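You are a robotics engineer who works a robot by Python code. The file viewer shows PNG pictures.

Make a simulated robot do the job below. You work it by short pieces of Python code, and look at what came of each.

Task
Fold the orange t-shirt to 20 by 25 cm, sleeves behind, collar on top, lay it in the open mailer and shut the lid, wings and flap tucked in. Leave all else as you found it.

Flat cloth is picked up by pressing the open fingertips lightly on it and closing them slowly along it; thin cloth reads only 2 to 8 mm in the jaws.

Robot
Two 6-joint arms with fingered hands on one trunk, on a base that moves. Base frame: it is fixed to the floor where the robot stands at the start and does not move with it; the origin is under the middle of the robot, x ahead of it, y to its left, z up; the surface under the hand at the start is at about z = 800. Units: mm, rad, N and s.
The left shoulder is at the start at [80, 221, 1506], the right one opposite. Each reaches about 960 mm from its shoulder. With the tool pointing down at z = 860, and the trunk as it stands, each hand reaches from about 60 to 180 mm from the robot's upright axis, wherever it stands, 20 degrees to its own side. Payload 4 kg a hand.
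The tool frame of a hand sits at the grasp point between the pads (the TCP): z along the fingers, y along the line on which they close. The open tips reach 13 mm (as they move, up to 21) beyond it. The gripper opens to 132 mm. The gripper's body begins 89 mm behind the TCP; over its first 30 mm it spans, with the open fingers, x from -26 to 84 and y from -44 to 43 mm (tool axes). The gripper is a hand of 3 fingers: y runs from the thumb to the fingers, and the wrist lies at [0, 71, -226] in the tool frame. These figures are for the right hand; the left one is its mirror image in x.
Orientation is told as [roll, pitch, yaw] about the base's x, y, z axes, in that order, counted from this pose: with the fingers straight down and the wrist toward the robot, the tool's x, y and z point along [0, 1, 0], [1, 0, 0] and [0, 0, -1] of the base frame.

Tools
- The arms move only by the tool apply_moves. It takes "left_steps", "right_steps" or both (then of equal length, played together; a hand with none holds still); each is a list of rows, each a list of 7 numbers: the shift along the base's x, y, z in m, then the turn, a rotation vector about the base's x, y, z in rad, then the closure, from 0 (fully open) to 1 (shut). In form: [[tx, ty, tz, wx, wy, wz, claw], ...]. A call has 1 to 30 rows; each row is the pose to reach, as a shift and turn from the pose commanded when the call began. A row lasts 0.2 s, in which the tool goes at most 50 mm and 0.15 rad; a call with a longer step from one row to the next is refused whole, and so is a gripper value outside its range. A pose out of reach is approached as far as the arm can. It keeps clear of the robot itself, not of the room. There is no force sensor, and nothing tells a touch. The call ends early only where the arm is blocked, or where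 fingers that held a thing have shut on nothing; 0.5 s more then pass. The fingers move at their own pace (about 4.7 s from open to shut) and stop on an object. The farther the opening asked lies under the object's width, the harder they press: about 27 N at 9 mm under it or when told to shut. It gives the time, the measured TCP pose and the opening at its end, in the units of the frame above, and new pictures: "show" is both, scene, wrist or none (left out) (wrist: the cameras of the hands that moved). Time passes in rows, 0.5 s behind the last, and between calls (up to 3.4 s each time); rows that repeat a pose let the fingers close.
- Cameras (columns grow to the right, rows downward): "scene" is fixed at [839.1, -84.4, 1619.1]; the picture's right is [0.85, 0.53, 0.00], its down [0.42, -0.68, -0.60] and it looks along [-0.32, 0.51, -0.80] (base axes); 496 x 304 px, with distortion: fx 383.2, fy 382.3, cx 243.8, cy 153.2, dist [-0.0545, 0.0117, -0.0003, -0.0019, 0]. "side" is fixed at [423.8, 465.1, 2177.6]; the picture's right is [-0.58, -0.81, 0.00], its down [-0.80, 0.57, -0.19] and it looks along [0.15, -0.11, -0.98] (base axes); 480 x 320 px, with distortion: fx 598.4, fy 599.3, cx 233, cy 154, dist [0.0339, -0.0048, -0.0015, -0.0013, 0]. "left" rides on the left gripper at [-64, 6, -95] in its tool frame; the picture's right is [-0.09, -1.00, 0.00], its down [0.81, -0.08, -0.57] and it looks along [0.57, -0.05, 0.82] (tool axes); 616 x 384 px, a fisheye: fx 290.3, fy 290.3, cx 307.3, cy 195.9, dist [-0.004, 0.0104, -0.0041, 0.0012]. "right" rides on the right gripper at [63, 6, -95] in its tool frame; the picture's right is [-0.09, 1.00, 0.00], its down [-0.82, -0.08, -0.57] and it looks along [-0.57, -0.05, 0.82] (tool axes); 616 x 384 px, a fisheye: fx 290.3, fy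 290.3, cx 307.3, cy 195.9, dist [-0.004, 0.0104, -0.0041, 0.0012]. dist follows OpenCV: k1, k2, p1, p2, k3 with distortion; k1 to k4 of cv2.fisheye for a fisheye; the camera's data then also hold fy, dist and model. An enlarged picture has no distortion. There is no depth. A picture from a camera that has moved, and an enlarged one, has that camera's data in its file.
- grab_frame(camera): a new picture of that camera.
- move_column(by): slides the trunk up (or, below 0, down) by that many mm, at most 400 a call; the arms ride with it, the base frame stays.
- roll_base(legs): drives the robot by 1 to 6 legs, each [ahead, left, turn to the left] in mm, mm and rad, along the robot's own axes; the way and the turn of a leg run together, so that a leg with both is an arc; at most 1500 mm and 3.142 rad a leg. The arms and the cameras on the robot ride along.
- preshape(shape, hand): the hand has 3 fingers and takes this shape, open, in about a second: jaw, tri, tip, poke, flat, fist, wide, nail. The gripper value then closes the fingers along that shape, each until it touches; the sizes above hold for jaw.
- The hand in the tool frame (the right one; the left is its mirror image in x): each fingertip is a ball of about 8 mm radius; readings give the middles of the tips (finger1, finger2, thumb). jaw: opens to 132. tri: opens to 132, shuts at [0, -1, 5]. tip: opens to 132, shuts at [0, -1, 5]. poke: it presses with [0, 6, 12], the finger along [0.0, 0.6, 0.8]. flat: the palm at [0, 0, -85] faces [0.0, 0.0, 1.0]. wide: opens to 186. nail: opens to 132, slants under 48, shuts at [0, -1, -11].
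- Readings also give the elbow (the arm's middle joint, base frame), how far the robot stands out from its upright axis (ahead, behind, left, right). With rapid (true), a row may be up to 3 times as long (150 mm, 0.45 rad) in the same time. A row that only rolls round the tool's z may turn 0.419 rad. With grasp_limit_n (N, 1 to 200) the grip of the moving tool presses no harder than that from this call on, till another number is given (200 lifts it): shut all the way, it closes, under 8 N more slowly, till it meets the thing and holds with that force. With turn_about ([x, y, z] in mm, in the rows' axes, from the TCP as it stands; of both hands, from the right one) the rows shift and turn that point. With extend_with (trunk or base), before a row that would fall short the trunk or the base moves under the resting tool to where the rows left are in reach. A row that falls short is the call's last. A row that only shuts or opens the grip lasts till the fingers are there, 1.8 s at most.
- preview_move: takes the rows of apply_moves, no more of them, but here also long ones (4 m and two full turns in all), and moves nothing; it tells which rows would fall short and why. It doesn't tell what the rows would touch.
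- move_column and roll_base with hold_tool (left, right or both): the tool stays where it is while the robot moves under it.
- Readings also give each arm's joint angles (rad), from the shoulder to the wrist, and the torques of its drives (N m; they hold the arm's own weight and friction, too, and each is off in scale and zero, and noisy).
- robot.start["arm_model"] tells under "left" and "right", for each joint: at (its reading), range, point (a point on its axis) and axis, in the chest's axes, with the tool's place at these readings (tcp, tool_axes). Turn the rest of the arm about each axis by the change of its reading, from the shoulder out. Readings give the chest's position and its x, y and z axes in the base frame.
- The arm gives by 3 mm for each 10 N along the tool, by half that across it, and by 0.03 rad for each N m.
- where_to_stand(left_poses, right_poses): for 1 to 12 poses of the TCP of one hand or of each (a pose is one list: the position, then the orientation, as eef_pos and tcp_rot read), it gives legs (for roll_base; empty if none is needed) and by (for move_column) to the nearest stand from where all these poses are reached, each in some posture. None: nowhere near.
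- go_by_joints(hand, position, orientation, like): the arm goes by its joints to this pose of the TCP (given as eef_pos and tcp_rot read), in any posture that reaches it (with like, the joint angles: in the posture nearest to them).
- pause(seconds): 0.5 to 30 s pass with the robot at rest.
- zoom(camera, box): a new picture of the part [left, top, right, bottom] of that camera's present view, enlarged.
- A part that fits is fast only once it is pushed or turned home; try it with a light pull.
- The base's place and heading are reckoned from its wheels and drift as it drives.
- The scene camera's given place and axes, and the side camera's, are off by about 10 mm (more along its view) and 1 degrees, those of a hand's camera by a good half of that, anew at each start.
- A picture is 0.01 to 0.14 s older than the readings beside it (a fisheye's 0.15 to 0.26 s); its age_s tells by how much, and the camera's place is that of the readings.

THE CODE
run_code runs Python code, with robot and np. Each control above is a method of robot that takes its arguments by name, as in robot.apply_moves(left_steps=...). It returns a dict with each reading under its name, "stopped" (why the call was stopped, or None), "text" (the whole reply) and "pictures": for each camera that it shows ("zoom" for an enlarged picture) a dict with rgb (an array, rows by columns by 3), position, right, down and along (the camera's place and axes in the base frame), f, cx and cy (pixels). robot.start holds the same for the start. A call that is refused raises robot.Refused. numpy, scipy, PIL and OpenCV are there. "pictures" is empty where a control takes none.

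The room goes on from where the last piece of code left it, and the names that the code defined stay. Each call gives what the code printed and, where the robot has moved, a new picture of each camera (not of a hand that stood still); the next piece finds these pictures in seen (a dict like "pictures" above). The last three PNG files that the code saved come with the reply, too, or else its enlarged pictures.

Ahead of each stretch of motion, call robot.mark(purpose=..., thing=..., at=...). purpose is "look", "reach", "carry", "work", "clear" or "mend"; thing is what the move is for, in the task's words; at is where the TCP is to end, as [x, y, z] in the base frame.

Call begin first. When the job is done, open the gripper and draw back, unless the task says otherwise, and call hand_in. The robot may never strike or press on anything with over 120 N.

Request:
begin()

```text
The code runs in /workdir/runs/start0.
clock: 0.0
left_eef_pos: [214.8, 624.7, 924.7]
left_tcp_rot: [0.0, 0.0, 0.0]
left_grip_width: 132.0
left_shape: jaw
left_fingertips: [[-12.1, 74.7, 4.7], [12.4, 73.7, 5.0], [0.1, -75.2, 4.0]]
left_joint angles: [1.103, 0.185, 0.0, 1.52, -0.67, -1.969, -1.288]
left_joint torques: [0.09, 12.3, 1.37, 6.74, -0.51, -0.24, -0.01]
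left_elbow: [128.0, 316.0, 1144.0]
right_eef_pos: [566.2, 34.7, 926.3]
right_tcp_rot: [-0.002, 0.0, 0.0]
right_grip_width: 132.0
right_shape: jaw
right_fingertips: [[11.7, 74.5, 4.9], [-11.4, 74.0, 5.6], [0.3, -75.2, 3.7]]
right_joint angles: [-0.429, 0.738, 0.0, 0.646, 0.302, -2.018, 0.471]
right_joint torques: [-0.85, 22.19, 0.39, 7.79, 0.23, -0.52, -0.09]
right_elbow: [335.0, -104.0, 1254.0]
trunk travel left (down, up): [-758.0, 82.0]
robot x, y, heading: [3.0, 1.7, 0.001]
stands out: [700.0, 290.0, 670.0, 310.0]
chest position: [3.5, 2.6, 1505.4]
chest axes: [[1.0, 0.0, -0.0023], [0.0, 1.0, -0.0016], [0.0023, 0.0016, 1.0]]
at 0 s; pictures: scene, right, left, side
```

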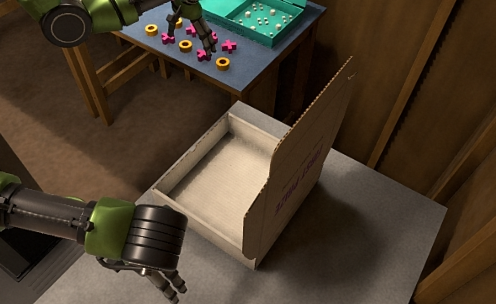

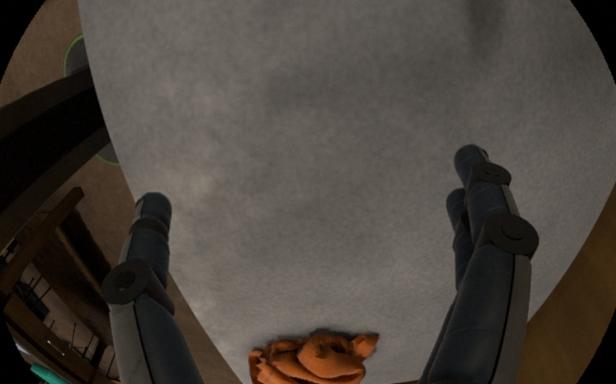

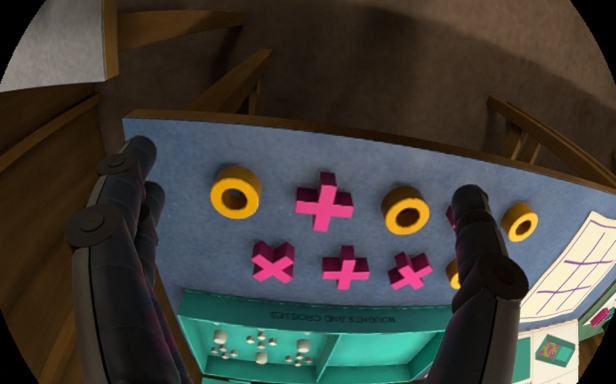

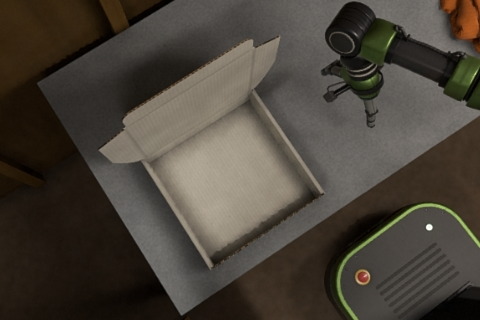

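```python
from PIL import Image
import json
print(robot.start.keys())
print(robot.start['arm_model'])
for c,p in robot.start['pictures'].items():
    print(c,{k:(v if k!='rgb' else v.shape) for k,v in p.items()})
    Image.fromarray(p['rgb']).resize((p['rgb'].shape[1]*3,p['rgb'].shape[0]*3),Image.LANCZOS).save(f'{c}0.png') if c in('scene','side','right') else None
print([m for m in dir(robot) if not m.startswith('_')])
```

```text
dict_keys(['stopped', 'text', 'clock', 'left_eef_pos', 'left_tcp_rot', 'left_grip_width', 'left_shape', 'left_fingertips', 'left_joint angles', 'left_joint torques', 'left_elbow', 'right_eef_pos', 'right_tcp_rot', 'right_grip_width', 'right_shape', 'right_fingertips', 'right_joint angles', 'right_joint torques', 'right_elbow', 'trunk travel left (down, up)', 'robot x, y, heading', 'stands out', 'chest position', 'chest axes', 'pictures', 'arm_model'])
{'left': {'at': [1.10322, 0.18535, 0.0, 1.51966, -0.67108, -1.96943, -1.2877], 'range': [[-1.8675, 1.8675], [-1.15192, 2.16421], [0.0, 0.0], [0.03491, 2.56563], [-2.86234, 2.86234], [-2.00713, 2.00713], [-3.00197, 3.00197]], 'point': [[76.3, 218.2, 104.3], [76.5, 218.4, 0.7], [86.1, 237.0, -109.8], [125.3, 313.9, -360.6], [176.5, 415.3, -383.3], [280.3, 621.0, -351.6], [235.5, 621.2, -405.4]], 'axis': [[-0.0023, -0.0016, 1.0], [0.8927, -0.4507, 0.0013], [0.0, 0.0, 0.0], [0.8927, -0.4507, 0.0013], [-0.4463, -0.8845, -0.1362], [0.7381, -0.2777, -0.6149], [0.6396, -0.0022, 0.7687]], 'slides': [False, False, False, False, False, False, False], 'tcp': [210.5, 621.6, -577.5], 'tool_axes': [[0.0002, 1.0, 0.0028], [1.0, -0.0002, 0.0041], [0.0041, 0.0028, -1.0]]}, 'right': {'at': [-0.42953, 0.73897, 0.0, 0.6463, 0.30124, -2.01708, 0.47072], 'range': [[-1.8675, 1.8675], [-1.15192, 2.16421], [0.0, 0.0], [0.03491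, 2.56563], [-2.86234, 2.86234], [-2.00713, 2.00713], [-3.00197, 3.00197]], 'point': [[76.3, -223.5, 103.6], [76.5, -223.3, 0.0], [145.6, -191.6, -83.0], [332.2, -106.1, -250.9], [423.8, -64.1, -308.1], [631.7, 31.2, -350.4], [586.9, 31.3, -404.2]], 'axis': [[0.0023, 0.0016, -1.0], [0.4164, -0.9092, -0.0005], [0.0, 0.0, 0.0], [0.4164, -0.9092, -0.0005], [0.894, 0.4095, -0.1818], [0.3485, -0.8906, -0.2922], [-0.6398, 0.0018, -0.7685]], 'slides': [False, False, False, False, False, False, False], 'tcp': [561.8, 31.7, -576.3], 'tool_axes': [[0.0, 1.0, 0.0023], [1.0, 0.0, 0.0039], [0.0039, 0.0023, -1.0]]}}
scene {'position': array([ 839.1,  -84.4, 1619.1]), 'right': array([0.8474, 0.531 , 0.    ]), 'down': array([ 0.4243, -0.6771, -0.6012]), 'along': array([-0.3193,  0.5094, -0.7991]), 'f': 383.2, 'cx': 243.8, 'cy': 153.2, 'fy': 382.3, 'dist': array([-0.0545,  0.0117, -0.0003, -0.0019,  0.    ]), 'model': 'radial', 'age_s': 0.03, 'rgb': (304, 496, 3)}
right {'position': array([ 571.3,   98. , 1020.5]), 'right': array([ 9.957e-01, -9.290e-02,  6.000e-04]), 'down': array([-0.0763, -0.8134,  0.5767]), 'along': array([-0.0531, -0.5742, -0.817 ]), 'f': 290.3, 'cx': 307.3, 'cy': 195.9, 'fy': 290.3, 'dist': array([-0.004 ,  0.0104, -0.0041,  0.0012]), 'model': 'fisheye', 'age_s': 0.224, 'rgb': (384, 616, 3)}
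left {'position': array([ 220.6,  562.2, 1019.3]), 'right': array([-9.957e-01, -9.250e-02, -5.000e-04]), 'down': array([-0.0761,  0.8154,  0.5739]), 'along': array([-0.0527,  0.5714, -0.8189]), 'f': 290.3, 'cx': 307.3, 'cy': 195.9, 'fy': 290.3, 'dist': array([-0.004 ,  0.0104, -0.0041,  0.0012]), 'model': 'fisheye', 'age_s': 0.218, 'rgb': (384, 616, 3)}
side {'position': array([ 423.8,  465.1, 2177.6]), 'right': array([-0.5812, -0.8138,  0.    ]), 'down': array([-0.7991,  0.5707, -0.1891]), 'along': array([ 0.1538, -0.1099, -0.982 ]), 'f': 598.4, 'cx': 233.0, 'cy': 154.0, 'fy': 599.3, 'dist': array([ 0.0339, -0.0048, -0.0015, -0.0013,  0.    ]), 'model': 'radial', 'age_s': 0.033, 'rgb': (320, 480, 3)}
['Refused', 'start']
at 0 s; pictures: scene0.png, right0.png, side0.png
```

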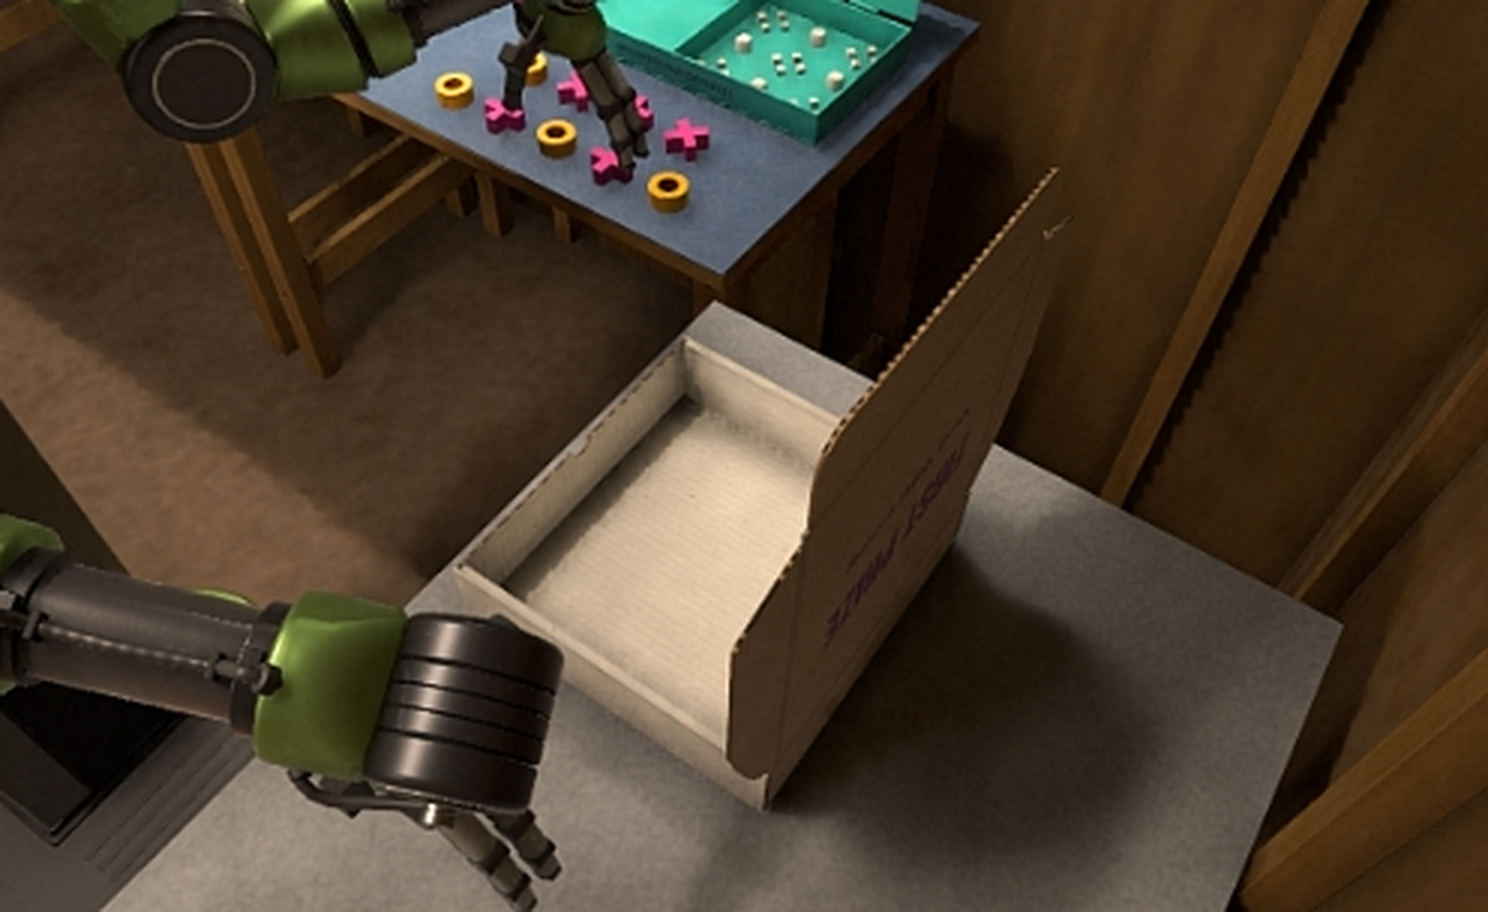

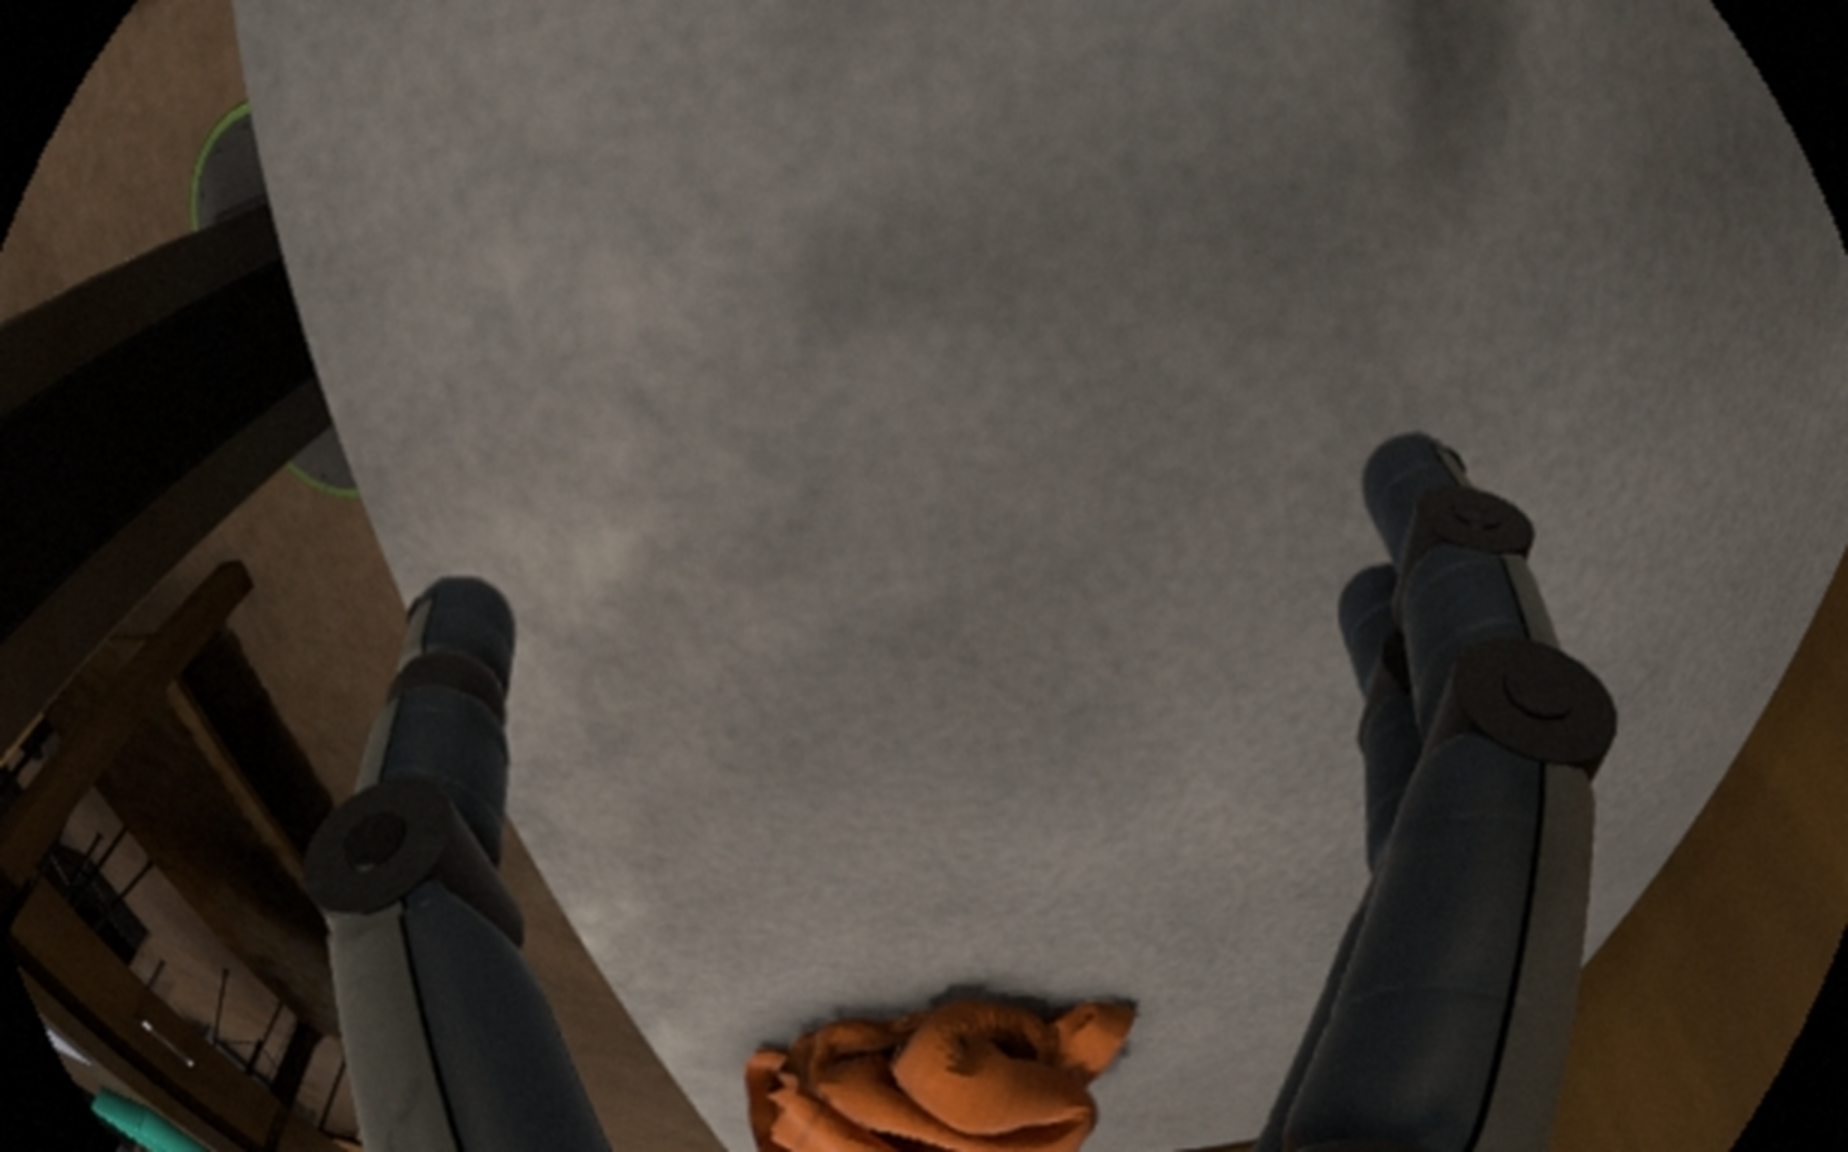

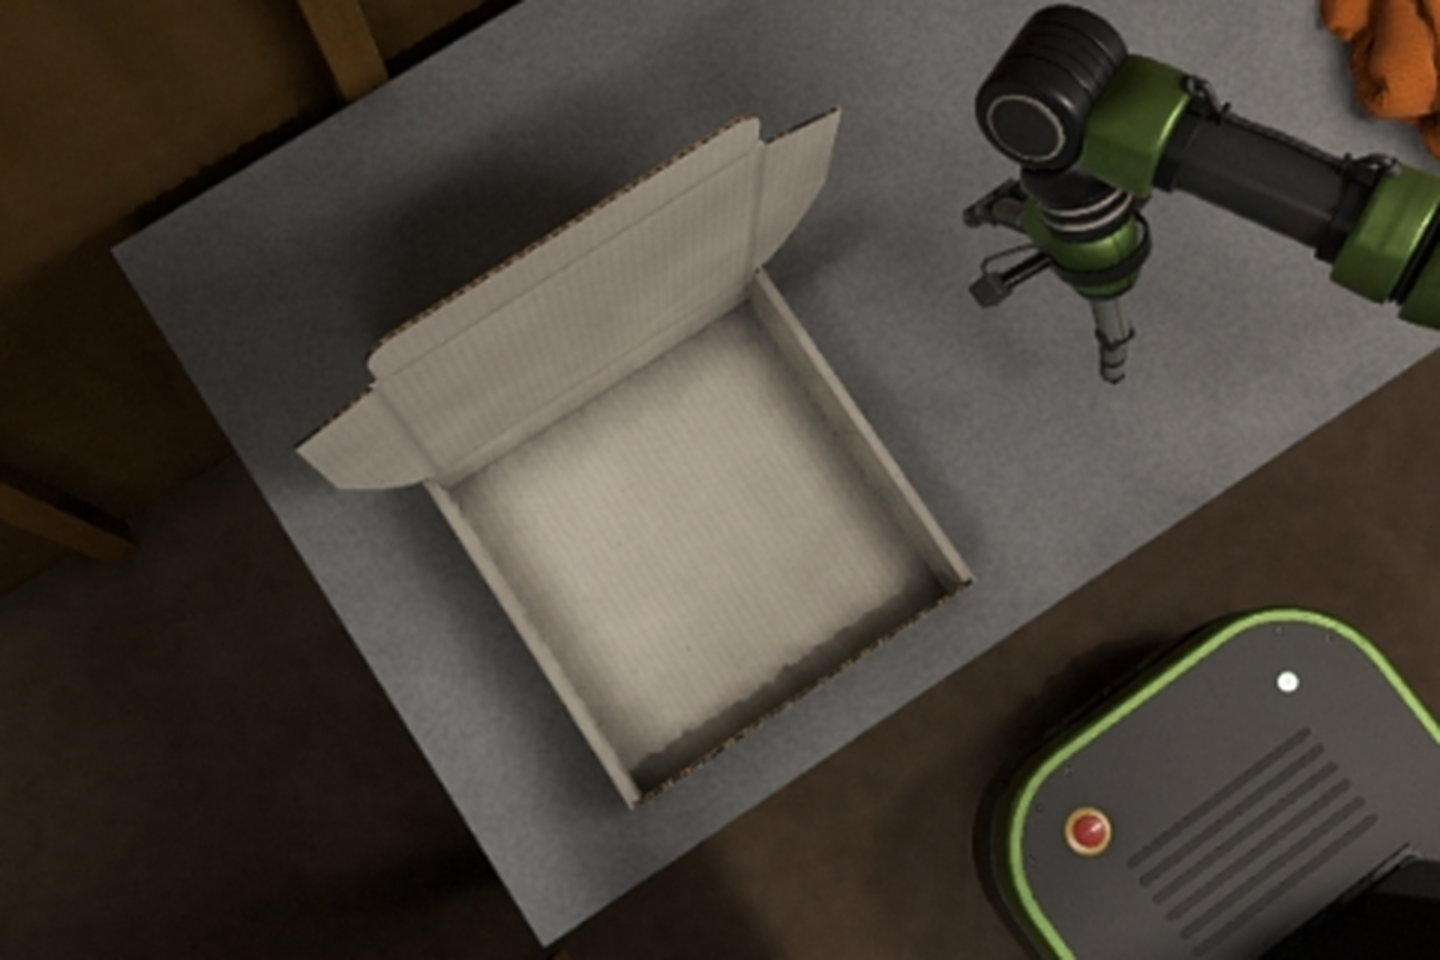

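```python
import cv2
from scipy.spatial.transform import Rotation as Rot
np.set_printoptions(precision=1,suppress=True,linewidth=160)
def ray(p,u,v):
    K=np.array([[p['f'],0,p['cx']],[0,p.get('fy',p['f']),p['cy']],[0,0,1.]])
    pt=np.array([[[u,v]]],float)
    m=p.get('model')
    if m=='fisheye': n=cv2.fisheye.undistortPoints(pt,K,np.array(p['dist'],float))[0,0]
    elif m=='radial': n=cv2.undistortPoints(pt,K,np.array(p['dist'],float))[0,0]
    else: n=np.array([(u-K[0,2])/K[0,0],(v-K[1,2])/K[1,1]])
    d=n[0]*np.array(p['right'])+n[1]*np.array(p['down'])+np.array(p['along'])
    return np.array(p['position'],float),d/np.linalg.norm(d)
def onz(p,u,v,z=800):
    o,d=ray(p,u,v); return o+d*(z-o[2])/d[2]
def proj(p,X):
    X=np.atleast_2d(np.array(X,float))-np.array(p['position'])
    c=np.stack([X@p['right'],X@p['down'],X@p['along']],1)
    fx=p['f'];fy=p.get('fy',fx);m=p.get('model')
    if m=='fisheye':
        r=np.hypot(c[:,0],c[:,1]);th=np.arctan2(r,c[:,2]);k=p['dist']
        td=th*(1+k[0]*th**2+k[1]*th**4+k[2]*th**6+k[3]*th**8)
        s=td/np.maximum(r,1e-9);x=c[:,0]*s;y=c[:,1]*s
    else:
        x=c[:,0]/c[:,2];y=c[:,1]/c[:,2]
        if m=='radial':
            k=p['dist'];r2=x*x+y*y;s=1+k[0]*r2+k[1]*r2**2+k[4]*r2**3
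            x,y=x*s+2*k[2]*x*y+k[3]*(r2+2*x*x),y*s+k[2]*(r2+2*y*y)+2*k[3]*x*y
    uv=np.stack([fx*x+p['cx'],fy*y+p['cy']],1)
    if m!='fisheye': uv[c[:,2]<=0]=-1e4
    return uv
def tri(*obs):
    A=np.zeros((3,3));b=np.zeros(3);rs=[]
    for p,u,v in obs:
        o,d=ray(p,u,v);M=np.eye(3)-np.outer(d,d);A+=M;b+=M@o;rs.append((o,d))
    X=np.linalg.solve(A,b)
    return X,[round(float(np.linalg.norm(np.cross(X-o,d))),1) for o,d in rs]
def ortho(p,x0,x1,y0,y1,z=800,s=1.0,grid=50,name=None):
    # top view: up = +x, left = +y
    xs=np.arange(x1,x0,-1/s);ys=np.arange(y1,y0,-1/s)
    Y,X=np.meshgrid(ys,xs)
    uv=proj(p,np.stack([X.ravel(),Y.ravel(),np.full(X.size,z)],1)).astype(np.float32)
    im=cv2.remap(np.ascontiguousarray(p['rgb']),uv[:,0].reshape(X.shape),uv[:,1].reshape(X.shape),cv2.INTER_CUBIC)
    if grid:
        ov=im.copy()
        for x in range(int(np.ceil(x0/grid))*grid,int(x1),grid):
            r=int((x1-x)*s);cv2.line(ov,(0,r),(ov.shape[1],r),(0,255,255),1);cv2.putText(im,str(x),(2,r-2),0,0.4,(255,255,0),1);cv2.putText(ov,str(x),(2,r-2),0,0.4,(255,255,0),1)
        for y in range(int(np.ceil(y0/grid))*grid,int(y1),grid):
            c=int((y1-y)*s);cv2.line(ov,(c,0),(c,ov.shape[0]),(0,255,255),1);cv2.putText(im,str(y),(c+2,12),0,0.4,(255,255,0),1);cv2.putText(ov,str(y),(c+2,12),0,0.4,(255,255,0),1)
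        im=cv2.addWeighted(im,0.75,ov,0.25,0)
    if name: Image.fromarray(im).save(name)
    return im
def bright(rgb,g=0.7):
    return (255*(rgb/255.)**g).astype(np.uint8)
def save(p,name,k=2,g=0.75,box=None):
    im=bright(p['rgb'],g)
    if box: im=im[box[1]:box[3],box[0]:box[2]]
    Image.fromarray(im).resize((int(im.shape[1]*k),int(im.shape[0]*k)),Image.LANCZOS).save(name)
P0=robot.start['pictures']
sc,sd=P0['scene'],P0['side']
for nm,a,b in [('table near-left',(716,302),(544,946)),('table far-left',(1342,627),(113,250)),('box FL top',(686,339),(635,806)),('box FR top',(456,566),(973,581)),('wingR tip',(738,640),(838,107)),('flapR',(822,455),(755,118))]:
    print(nm,tri((sc,a[0]/3-.33,a[1]/3-.33),(sd,b[0]/3-.33,b[1]/3-.33)))
for u,v in [(1439,348),(524,0),(1322,0),(1380,115),(1438,150)]: print(onz(sd,u/3,v/3))
r=P0['right']
for u,v in [(750,1060),(1135,1003),(1090,1140),(1240,1145),(725,1150),(1590,960),(400,590)]: print(onz(r,u/3,v/3))
ortho(r,200,1200,-1100,200,s=0.8,grid=100,name='o.png')
z=robot.zoom(camera='side',box=[380,0,480,70]);save(z['pictures']['zoom'],'z.png',1.5)
z2=robot.zoom(camera='right',box=[220,290,420,384]);save(z2['pictures']['zoom'],'z2.png',1.5)
print(z['text'])
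```

```text
table near-left (array([399.9, 609.6, 794.8]), [12.8, 12.8])
table far-left (array([1046.1,  588.1,  773.9]), [15.8, 15.8])
box FL top (array([442.7, 493.9, 869.9]), [12.5, 12.5])
box FR top (array([431.4, 199.7, 881.8]), [13.4, 13.4])
wingR tip (array([ 711.3,  143.4, 1131.4]), [10.1, 10.1])
flapR (array([ 713.4,  209.4, 1204.9]), [8.9, 8.9])
[ 374.8 -216.2  800. ]
[1035.8  203.9  800. ]
[ 655.5 -326.4  800. ]
[ 551.4 -301.8  800. ]
[ 501.3 -320.5  800. ]
[ 418.5 -401.4  800. ]
[ 647.4 -345.4  800. ]
[ 637.7 -589.   800. ]
[ 774.7 -666.2  800. ]
[ 346.8 -596.1  800. ]
[1007.5 -430.2  800. ]
[373.  -40.7 800. ]
4.59 times; it has an f, cx and cy of its own
at 0 s; pictures: o.png, z.png, z2.png
```

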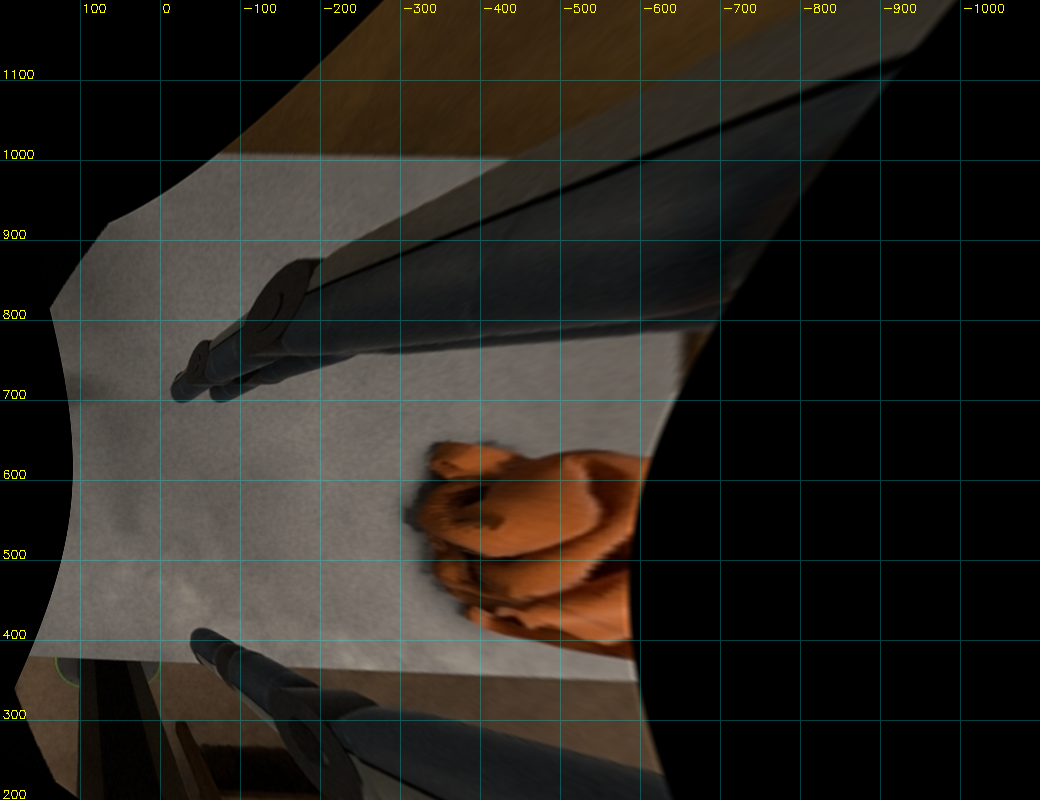

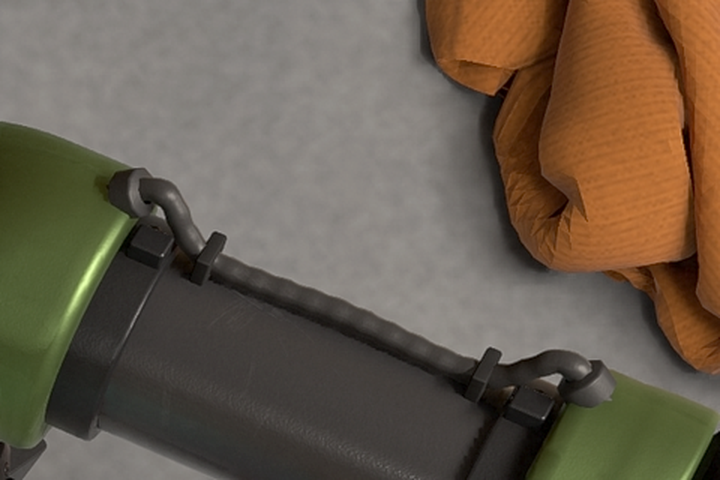

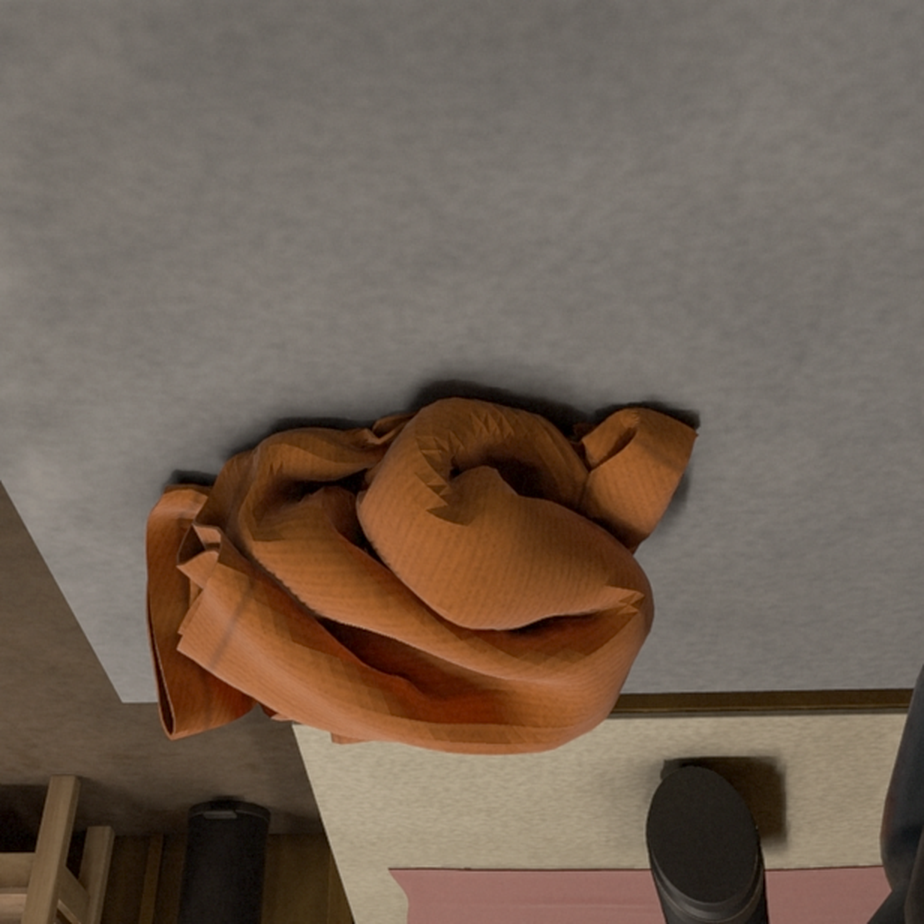

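```python
def zm(cam,box,name,k=1.0,g=0.75):
    p=robot.zoom(camera=cam,box=[int(b) for b in box])['pictures']['zoom']
    if name: save(p,name,k,g)
    return p
za=zm('side',[80,20,340,280],'a.png',2)
zb=zm('scene',[130,40,390,300],'b.png',2)
zc=zm('right',[0,184,616,384],'c.png',1.5)
for p in (za,zb,zc): print({k:(v if k!='rgb' else v.shape) for k,v in p.items()})
```

```text
{'position': array([ 423.8,  465.1, 2177.6]), 'right': array([-0.6, -0.8,  0. ]), 'down': array([-0.8,  0.6, -0.2]), 'along': array([ 0.2, -0.1, -1. ]), 'f': 739.0, 'cx': 268.0, 'cy': 164.6, 'age_s': 0.033, 'rgb': (320, 480, 3)}
{'position': array([ 839.1,  -84.4, 1619.1]), 'right': array([0.8, 0.5, 0. ]), 'down': array([ 0.4, -0.7, -0.6]), 'along': array([-0.3,  0.5, -0.8]), 'f': 441.7, 'cx': 228.3, 'cy': 132.5, 'age_s': 0.03, 'rgb': (305, 496, 3)}
{'position': array([ 571.3,   98. , 1020.5]), 'right': array([ 1. , -0.1,  0. ]), 'down': array([-0.1, -0.8,  0.6]), 'along': array([-0.1, -0.6, -0.8]), 'f': 143.6, 'cx': 307.8, 'cy': 307.8, 'age_s': 0.224, 'rgb': (616, 616, 3)}
at 0 s; pictures: a.png, b.png, c.png
```

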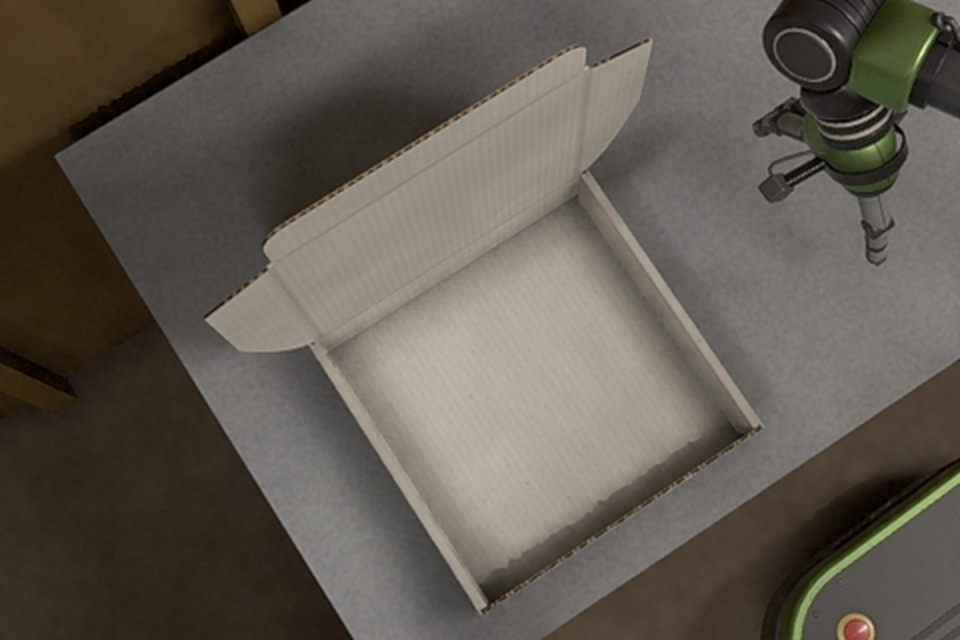

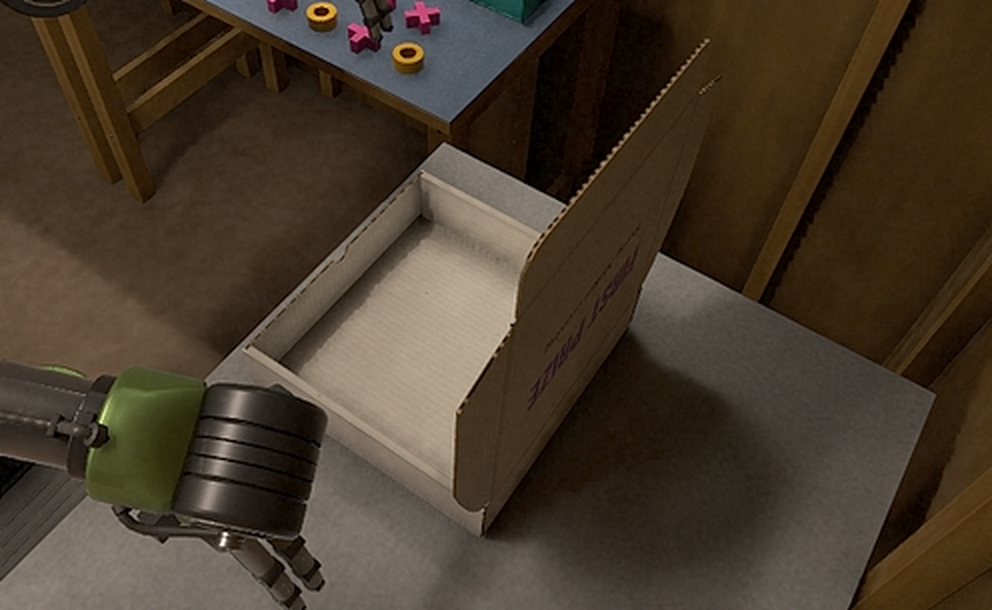

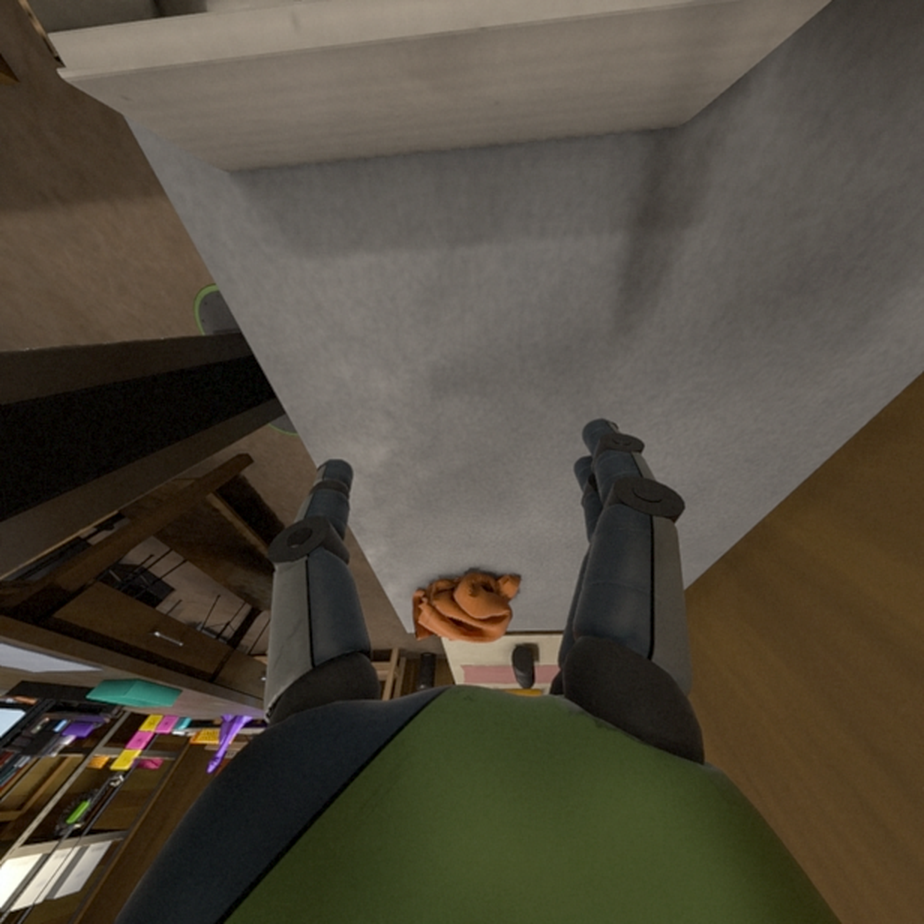

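```python
zl=zm('left',[0,0,616,384],'a.png',1.5,0.6)
zr=zm('right',[0,150,250,384],'b.png',1.5,0.6)
zr2=zm('right',[0,0,616,384],'c.png',1.5,0.6)
for p in (zl,zr,zr2): print({k:(v if k!='rgb' else v.shape) for k,v in p.items()})
```

```text
{'position': array([ 220.6,  562.2, 1019.3]), 'right': array([-1. , -0.1, -0. ]), 'down': array([-0.1,  0.8,  0.6]), 'along': array([-0.1,  0.6, -0.8]), 'f': 143.6, 'cx': 307.8, 'cy': 307.8, 'age_s': 0.218, 'rgb': (616, 616, 3)}
{'position': array([ 571.3,   98. , 1020.5]), 'right': array([ 1. , -0.1,  0. ]), 'down': array([-0.1, -0.8,  0.6]), 'along': array([-0.1, -0.6, -0.8]), 'f': 255.4, 'cx': 547.7, 'cy': 68.0, 'age_s': 0.224, 'rgb': (616, 616, 3)}
{'position': array([ 571.3,   98. , 1020.5]), 'right': array([ 1. , -0.1,  0. ]), 'down': array([-0.1, -0.8,  0.6]), 'along': array([-0.1, -0.6, -0.8]), 'f': 143.6, 'cx': 307.8, 'cy': 307.8, 'age_s': 0.224, 'rgb': (616, 616, 3)}
at 0 s; pictures: a.png, b.png, c.png
```

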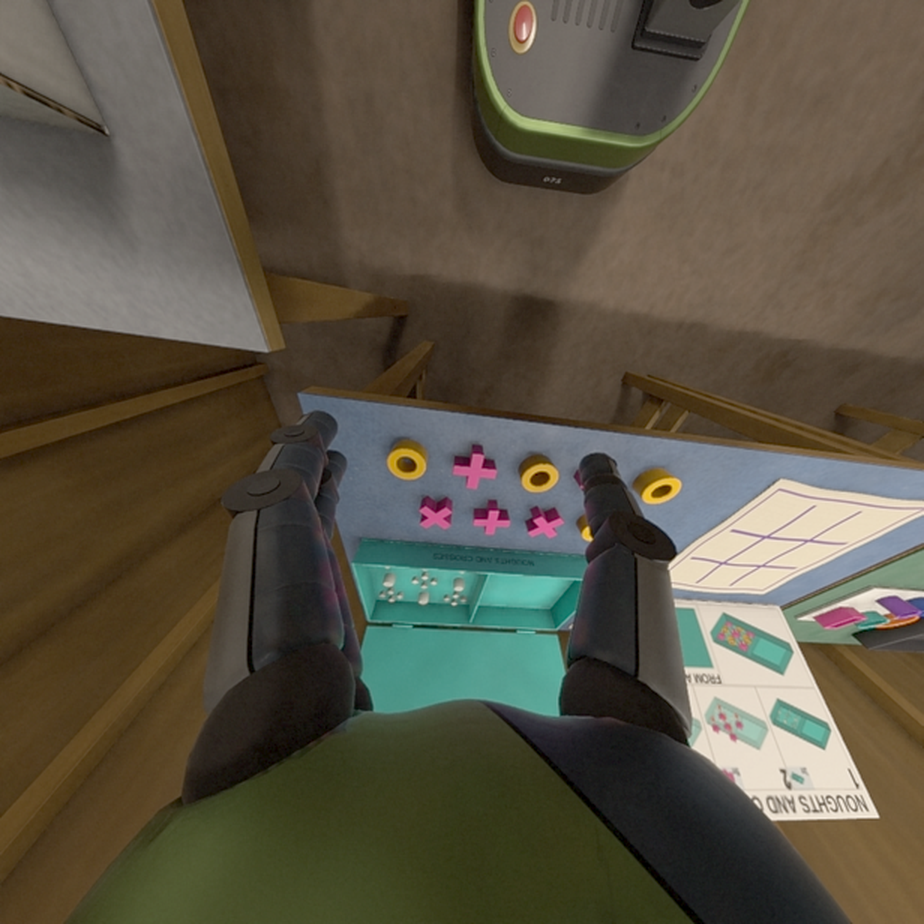

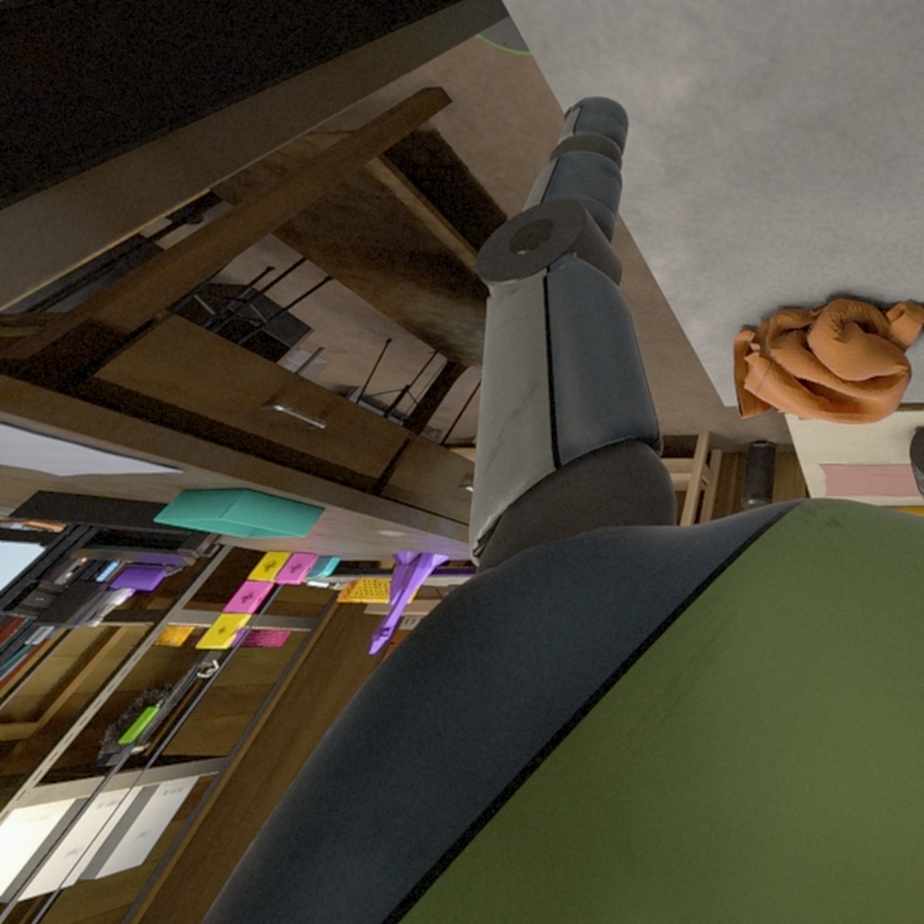

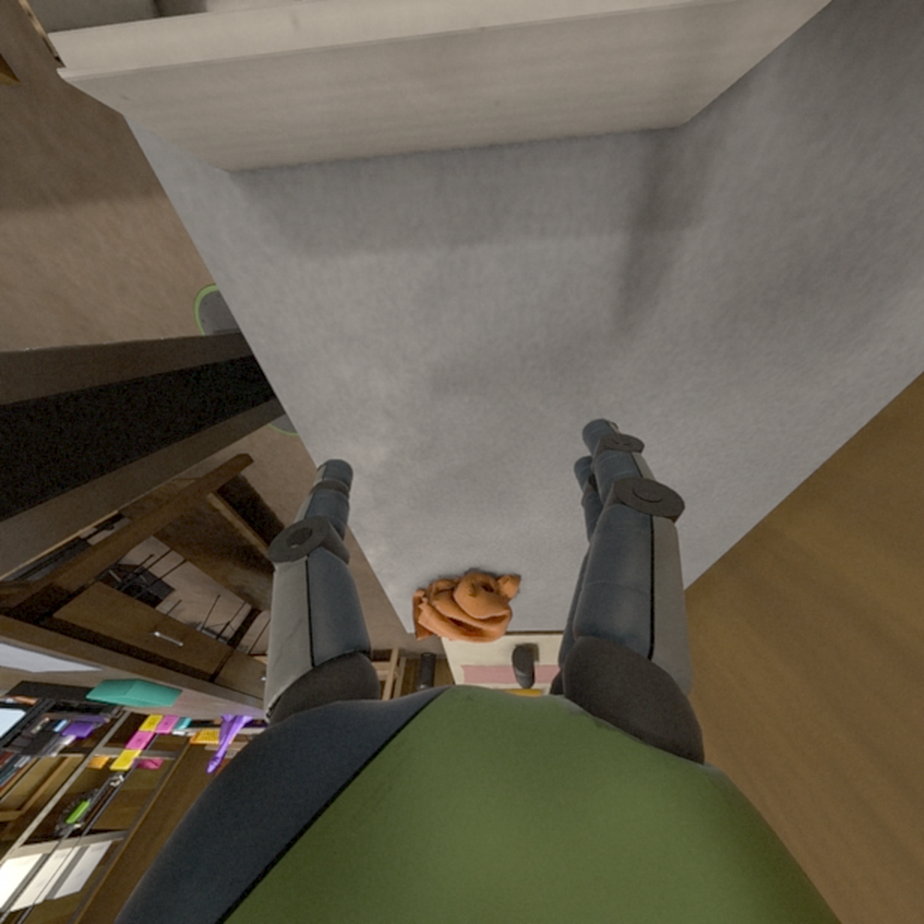

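```python
print('desk leg foot',onz(zr,443/1.5,92/1.5,0),onz(zr,452/1.5,103/1.5,0))
print('base edge', onz(zr,480/1.5,38/1.5,250))
for z in (700,750,800,900):
    print(z,'desk top edge',onz(zr,0,412/1.5,z),onz(zr,470/1.5,540/1.5,z))
for u,v in [(250,860),(230,172),(690,122),(60,70),(414,635),(560,633),(688,588),(920,375)]:
    print((u,v),onz(zr2,u/1.5,v/1.5,800))
print('table corner L',onz(zl,268/1.5,350/1.5,800),onz(zl,0,318/1.5,800),onz(zl,150/1.5,0,800),'box corner',onz(zl,108/1.5,135/1.5,875))
print('table leg foot',onz(zl,408/1.5,308/1.5,0))
ortho(zr2,-1200,1200,-1800,600,z=0,s=0.4,grid=200,name='o.png')
```

```text
desk leg foot [-697.2 -467.2    0. ] [-696.4 -510.6    0. ]
base edge [-211.2 -201.7  250. ]
700 desk top edge [-1479.6  -843.7   700. ] [-1564.  -2776.5   700. ]
750 desk top edge [-1159.7  -696.8   750. ] [-1230.9 -2328.    750. ]
800 desk top edge [-839.7 -549.9  800. ] [ -897.8 -1879.6   800. ]
900 desk top edge [-199.8 -256.1  900. ] [-231.5 -982.7  900. ]
(250, 860) [1610.7 1859.   800. ]
(230, 172) [429.9 183.8 800. ]
(690, 122) [714.7 176.  800. ]
(60, 70) [362.1 225.4 800. ]
(414, 635) [ 362.1 -656.3  800. ]
(560, 633) [ 781. -680.  800.]
(688, 588) [1008.5 -431.7  800. ]
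(920, 375) [1012.4    4.5  800. ]
table corner L [393.9 607.7 800. ] [610.1 603.4 800. ] [386.7 450.6 800. ] box corner [365.7 518.3 875. ]
table leg foot [427.9 572.7   0. ]
at 0 s; pictures: o.png
```

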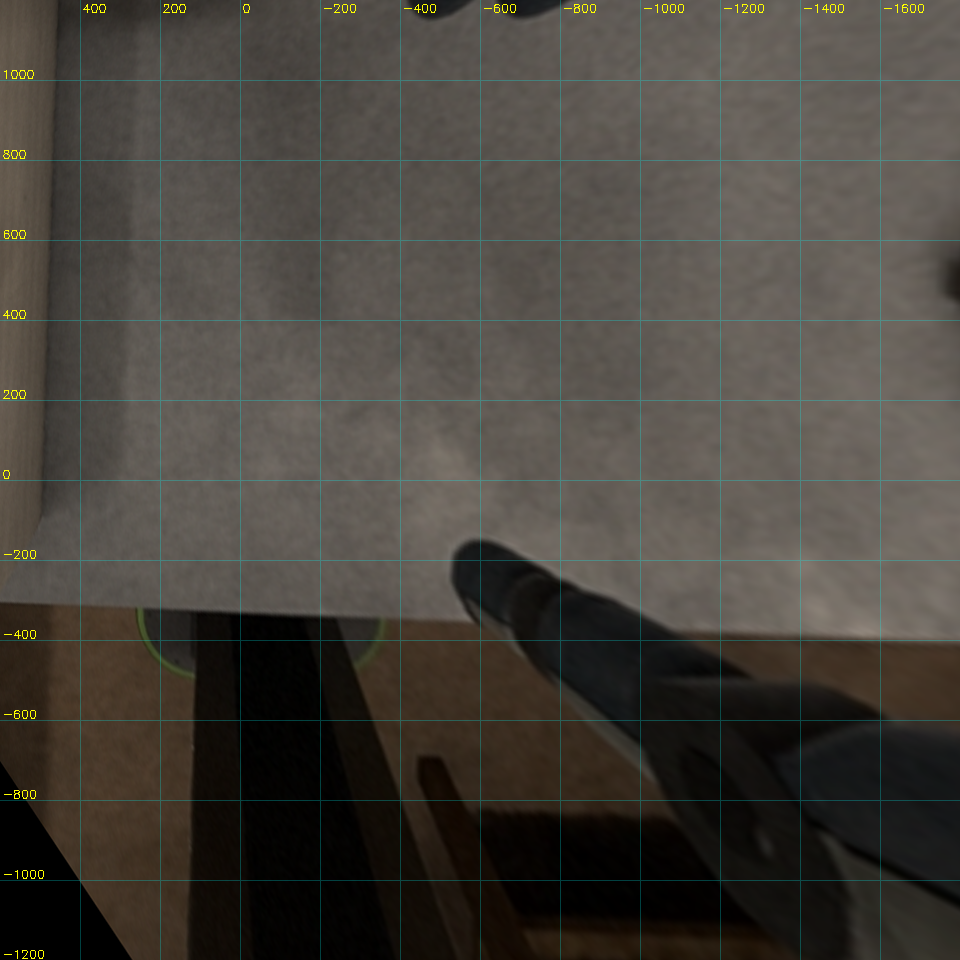

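```python
from scipy.optimize import least_squares
AM=robot.start['arm_model']
R0=np.array([[0,1,0],[1,0,0],[0,0,-1.]]).T
def rpy2R(r): return Rot.from_euler('xyz',r).as_matrix()@R0
def R2rpy(R): return Rot.from_matrix(R@R0.T).as_euler('xyz')
def rod(a,t):
    K=np.array([[0,-a[2],a[1]],[a[2],0,-a[0]],[-a[1],a[0],0]]);return np.eye(3)+np.sin(t)*K+(1-np.cos(t))*K@K
J=[0,1,3,4,5,6]
MOD={}
for h in AM:
    m=AM[h];ax=np.array(m['axis'],float)[J];ax/=np.linalg.norm(ax,axis=1)[:,None]
    U,_,Vt=np.linalg.svd(np.array(m['tool_axes']).T)
    MOD[h]=dict(at=np.array(m['at'])[J],lo=np.array(m['range'])[J,0],hi=np.array(m['range'])[J,1],pt=np.array(m['point'],float)[J],ax=ax,tcp=np.array(m['tcp']),R=U@Vt)
def fk(h,q,full=False):
    m=MOD[h];R=np.eye(3);t=np.zeros(3);pts=[];axs=[]
    for i in range(6):
        pts.append(R@m['pt'][i]+t);axs.append(R@m['ax'][i])
        Ri=rod(m['ax'][i],q[i]-m['at'][i]);t=R@(m['pt'][i]-Ri@m['pt'][i])+t;R=R@Ri
    p=R@m['tcp']+t;Rt=R@m['R']
    return (p,Rt,np.array(pts),np.array(axs)) if full else (p,Rt)
def ik(h,p,R,chest,q0,it=60,heading=0.):
    m=MOD[h];Rc=rod([0,0,1],heading);p=Rc.T@(np.array(p,float)-chest);R=Rc.T@R;q=np.array(q0,float)
    for k in range(it):
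        pp,RR,pts,axs=fk(h,q,True)
        e=np.r_[(p-pp)/300,Rot.from_matrix(R@RR.T).as_rotvec()]
        if np.linalg.norm(e)<1e-4: break
        Jm=np.vstack([np.cross(axs,pp-pts).T/300,axs.T])
        dq=np.linalg.solve(Jm.T@Jm+1e-3*np.eye(6),Jm.T@e)
        dq*=min(1,0.4/np.abs(dq).max())
        q=np.clip(q+dq,m['lo'],m['hi'])
    return q,np.linalg.norm(e)
def margin(h,q): m=MOD[h];return np.minimum(q-m['lo'],m['hi']-q)
def ikany(h,p,R,chest,flip=False):
    best=None
    s=1 if h=='right' else -1
    for q4 in (0,1,-1):
      for q6 in (0,2,-2):
        q,e=ik(h,p,R,chest,[0,0.6,1.0,q4,-1.3,q6])
        if e<2e-3 and q[4]<0: return q
    return None
for cz in (1505,1350):
  chest=np.array([0,0,cz])
  print('chest',cz)
  for yaw in (-135,-90,-45,0,45,90,135,180):
    for pitch in (0,):
        row=''
        for x in range(250,901,50):
            q=ikany('right',[x,-200,810],rpy2R(np.radians([0,pitch,yaw])),chest)
            row+=' #' if q is not None else ' .'
        print(yaw,pitch,row)
  for pitch in (-15,-30,-45):
        row=''
        for x in range(250,901,50):
            q=ikany('right',[x,-200,810],rpy2R(np.radians([0,pitch,0])),chest)
            row+=' #' if q is not None else ' .'
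        print(0,pitch,row)
```

```text
chest 1505
-135 0  # # # # # # # # # . . . . .
-90 0  # # # # # # # # . . . . . .
-45 0  # # # # # # # . . . . . . .
0 0  . . . . . # # . . . . . . .
45 0  # # # # # # # . . . . . . .
90 0  # # # # # # # # . . . . . .
135 0  # # # # # # # # # . . . . .
180 0  # # # # . . . . . . . . . .
0 -15  # # # # # # # # . . . . . .
0 -30  # # # # # # # # # . . . . .
0 -45  # # # # # # # # # # . . . .
chest 1350
-135 0  # # # # # # # # # # # . . .
-90 0  # # # # # # # # # # . . . .
-45 0  . . . . . . . . # . . . . .
0 0  . . . . . . . . . . . . . .
45 0  . . . . . . . . # . . . . .
90 0  . . # # # # # # # # . . . .
135 0  # # # # # # # # # # # . . .
180 0  # # . . . . . . . . . . . .
0 -15  . . . . . . . . . # . . . .
0 -30  # # # . . . . # # # # . . .
0 -45  # # # # # # # # # # # # . .
at 0 s; pictures: none, as the robot has not moved
```

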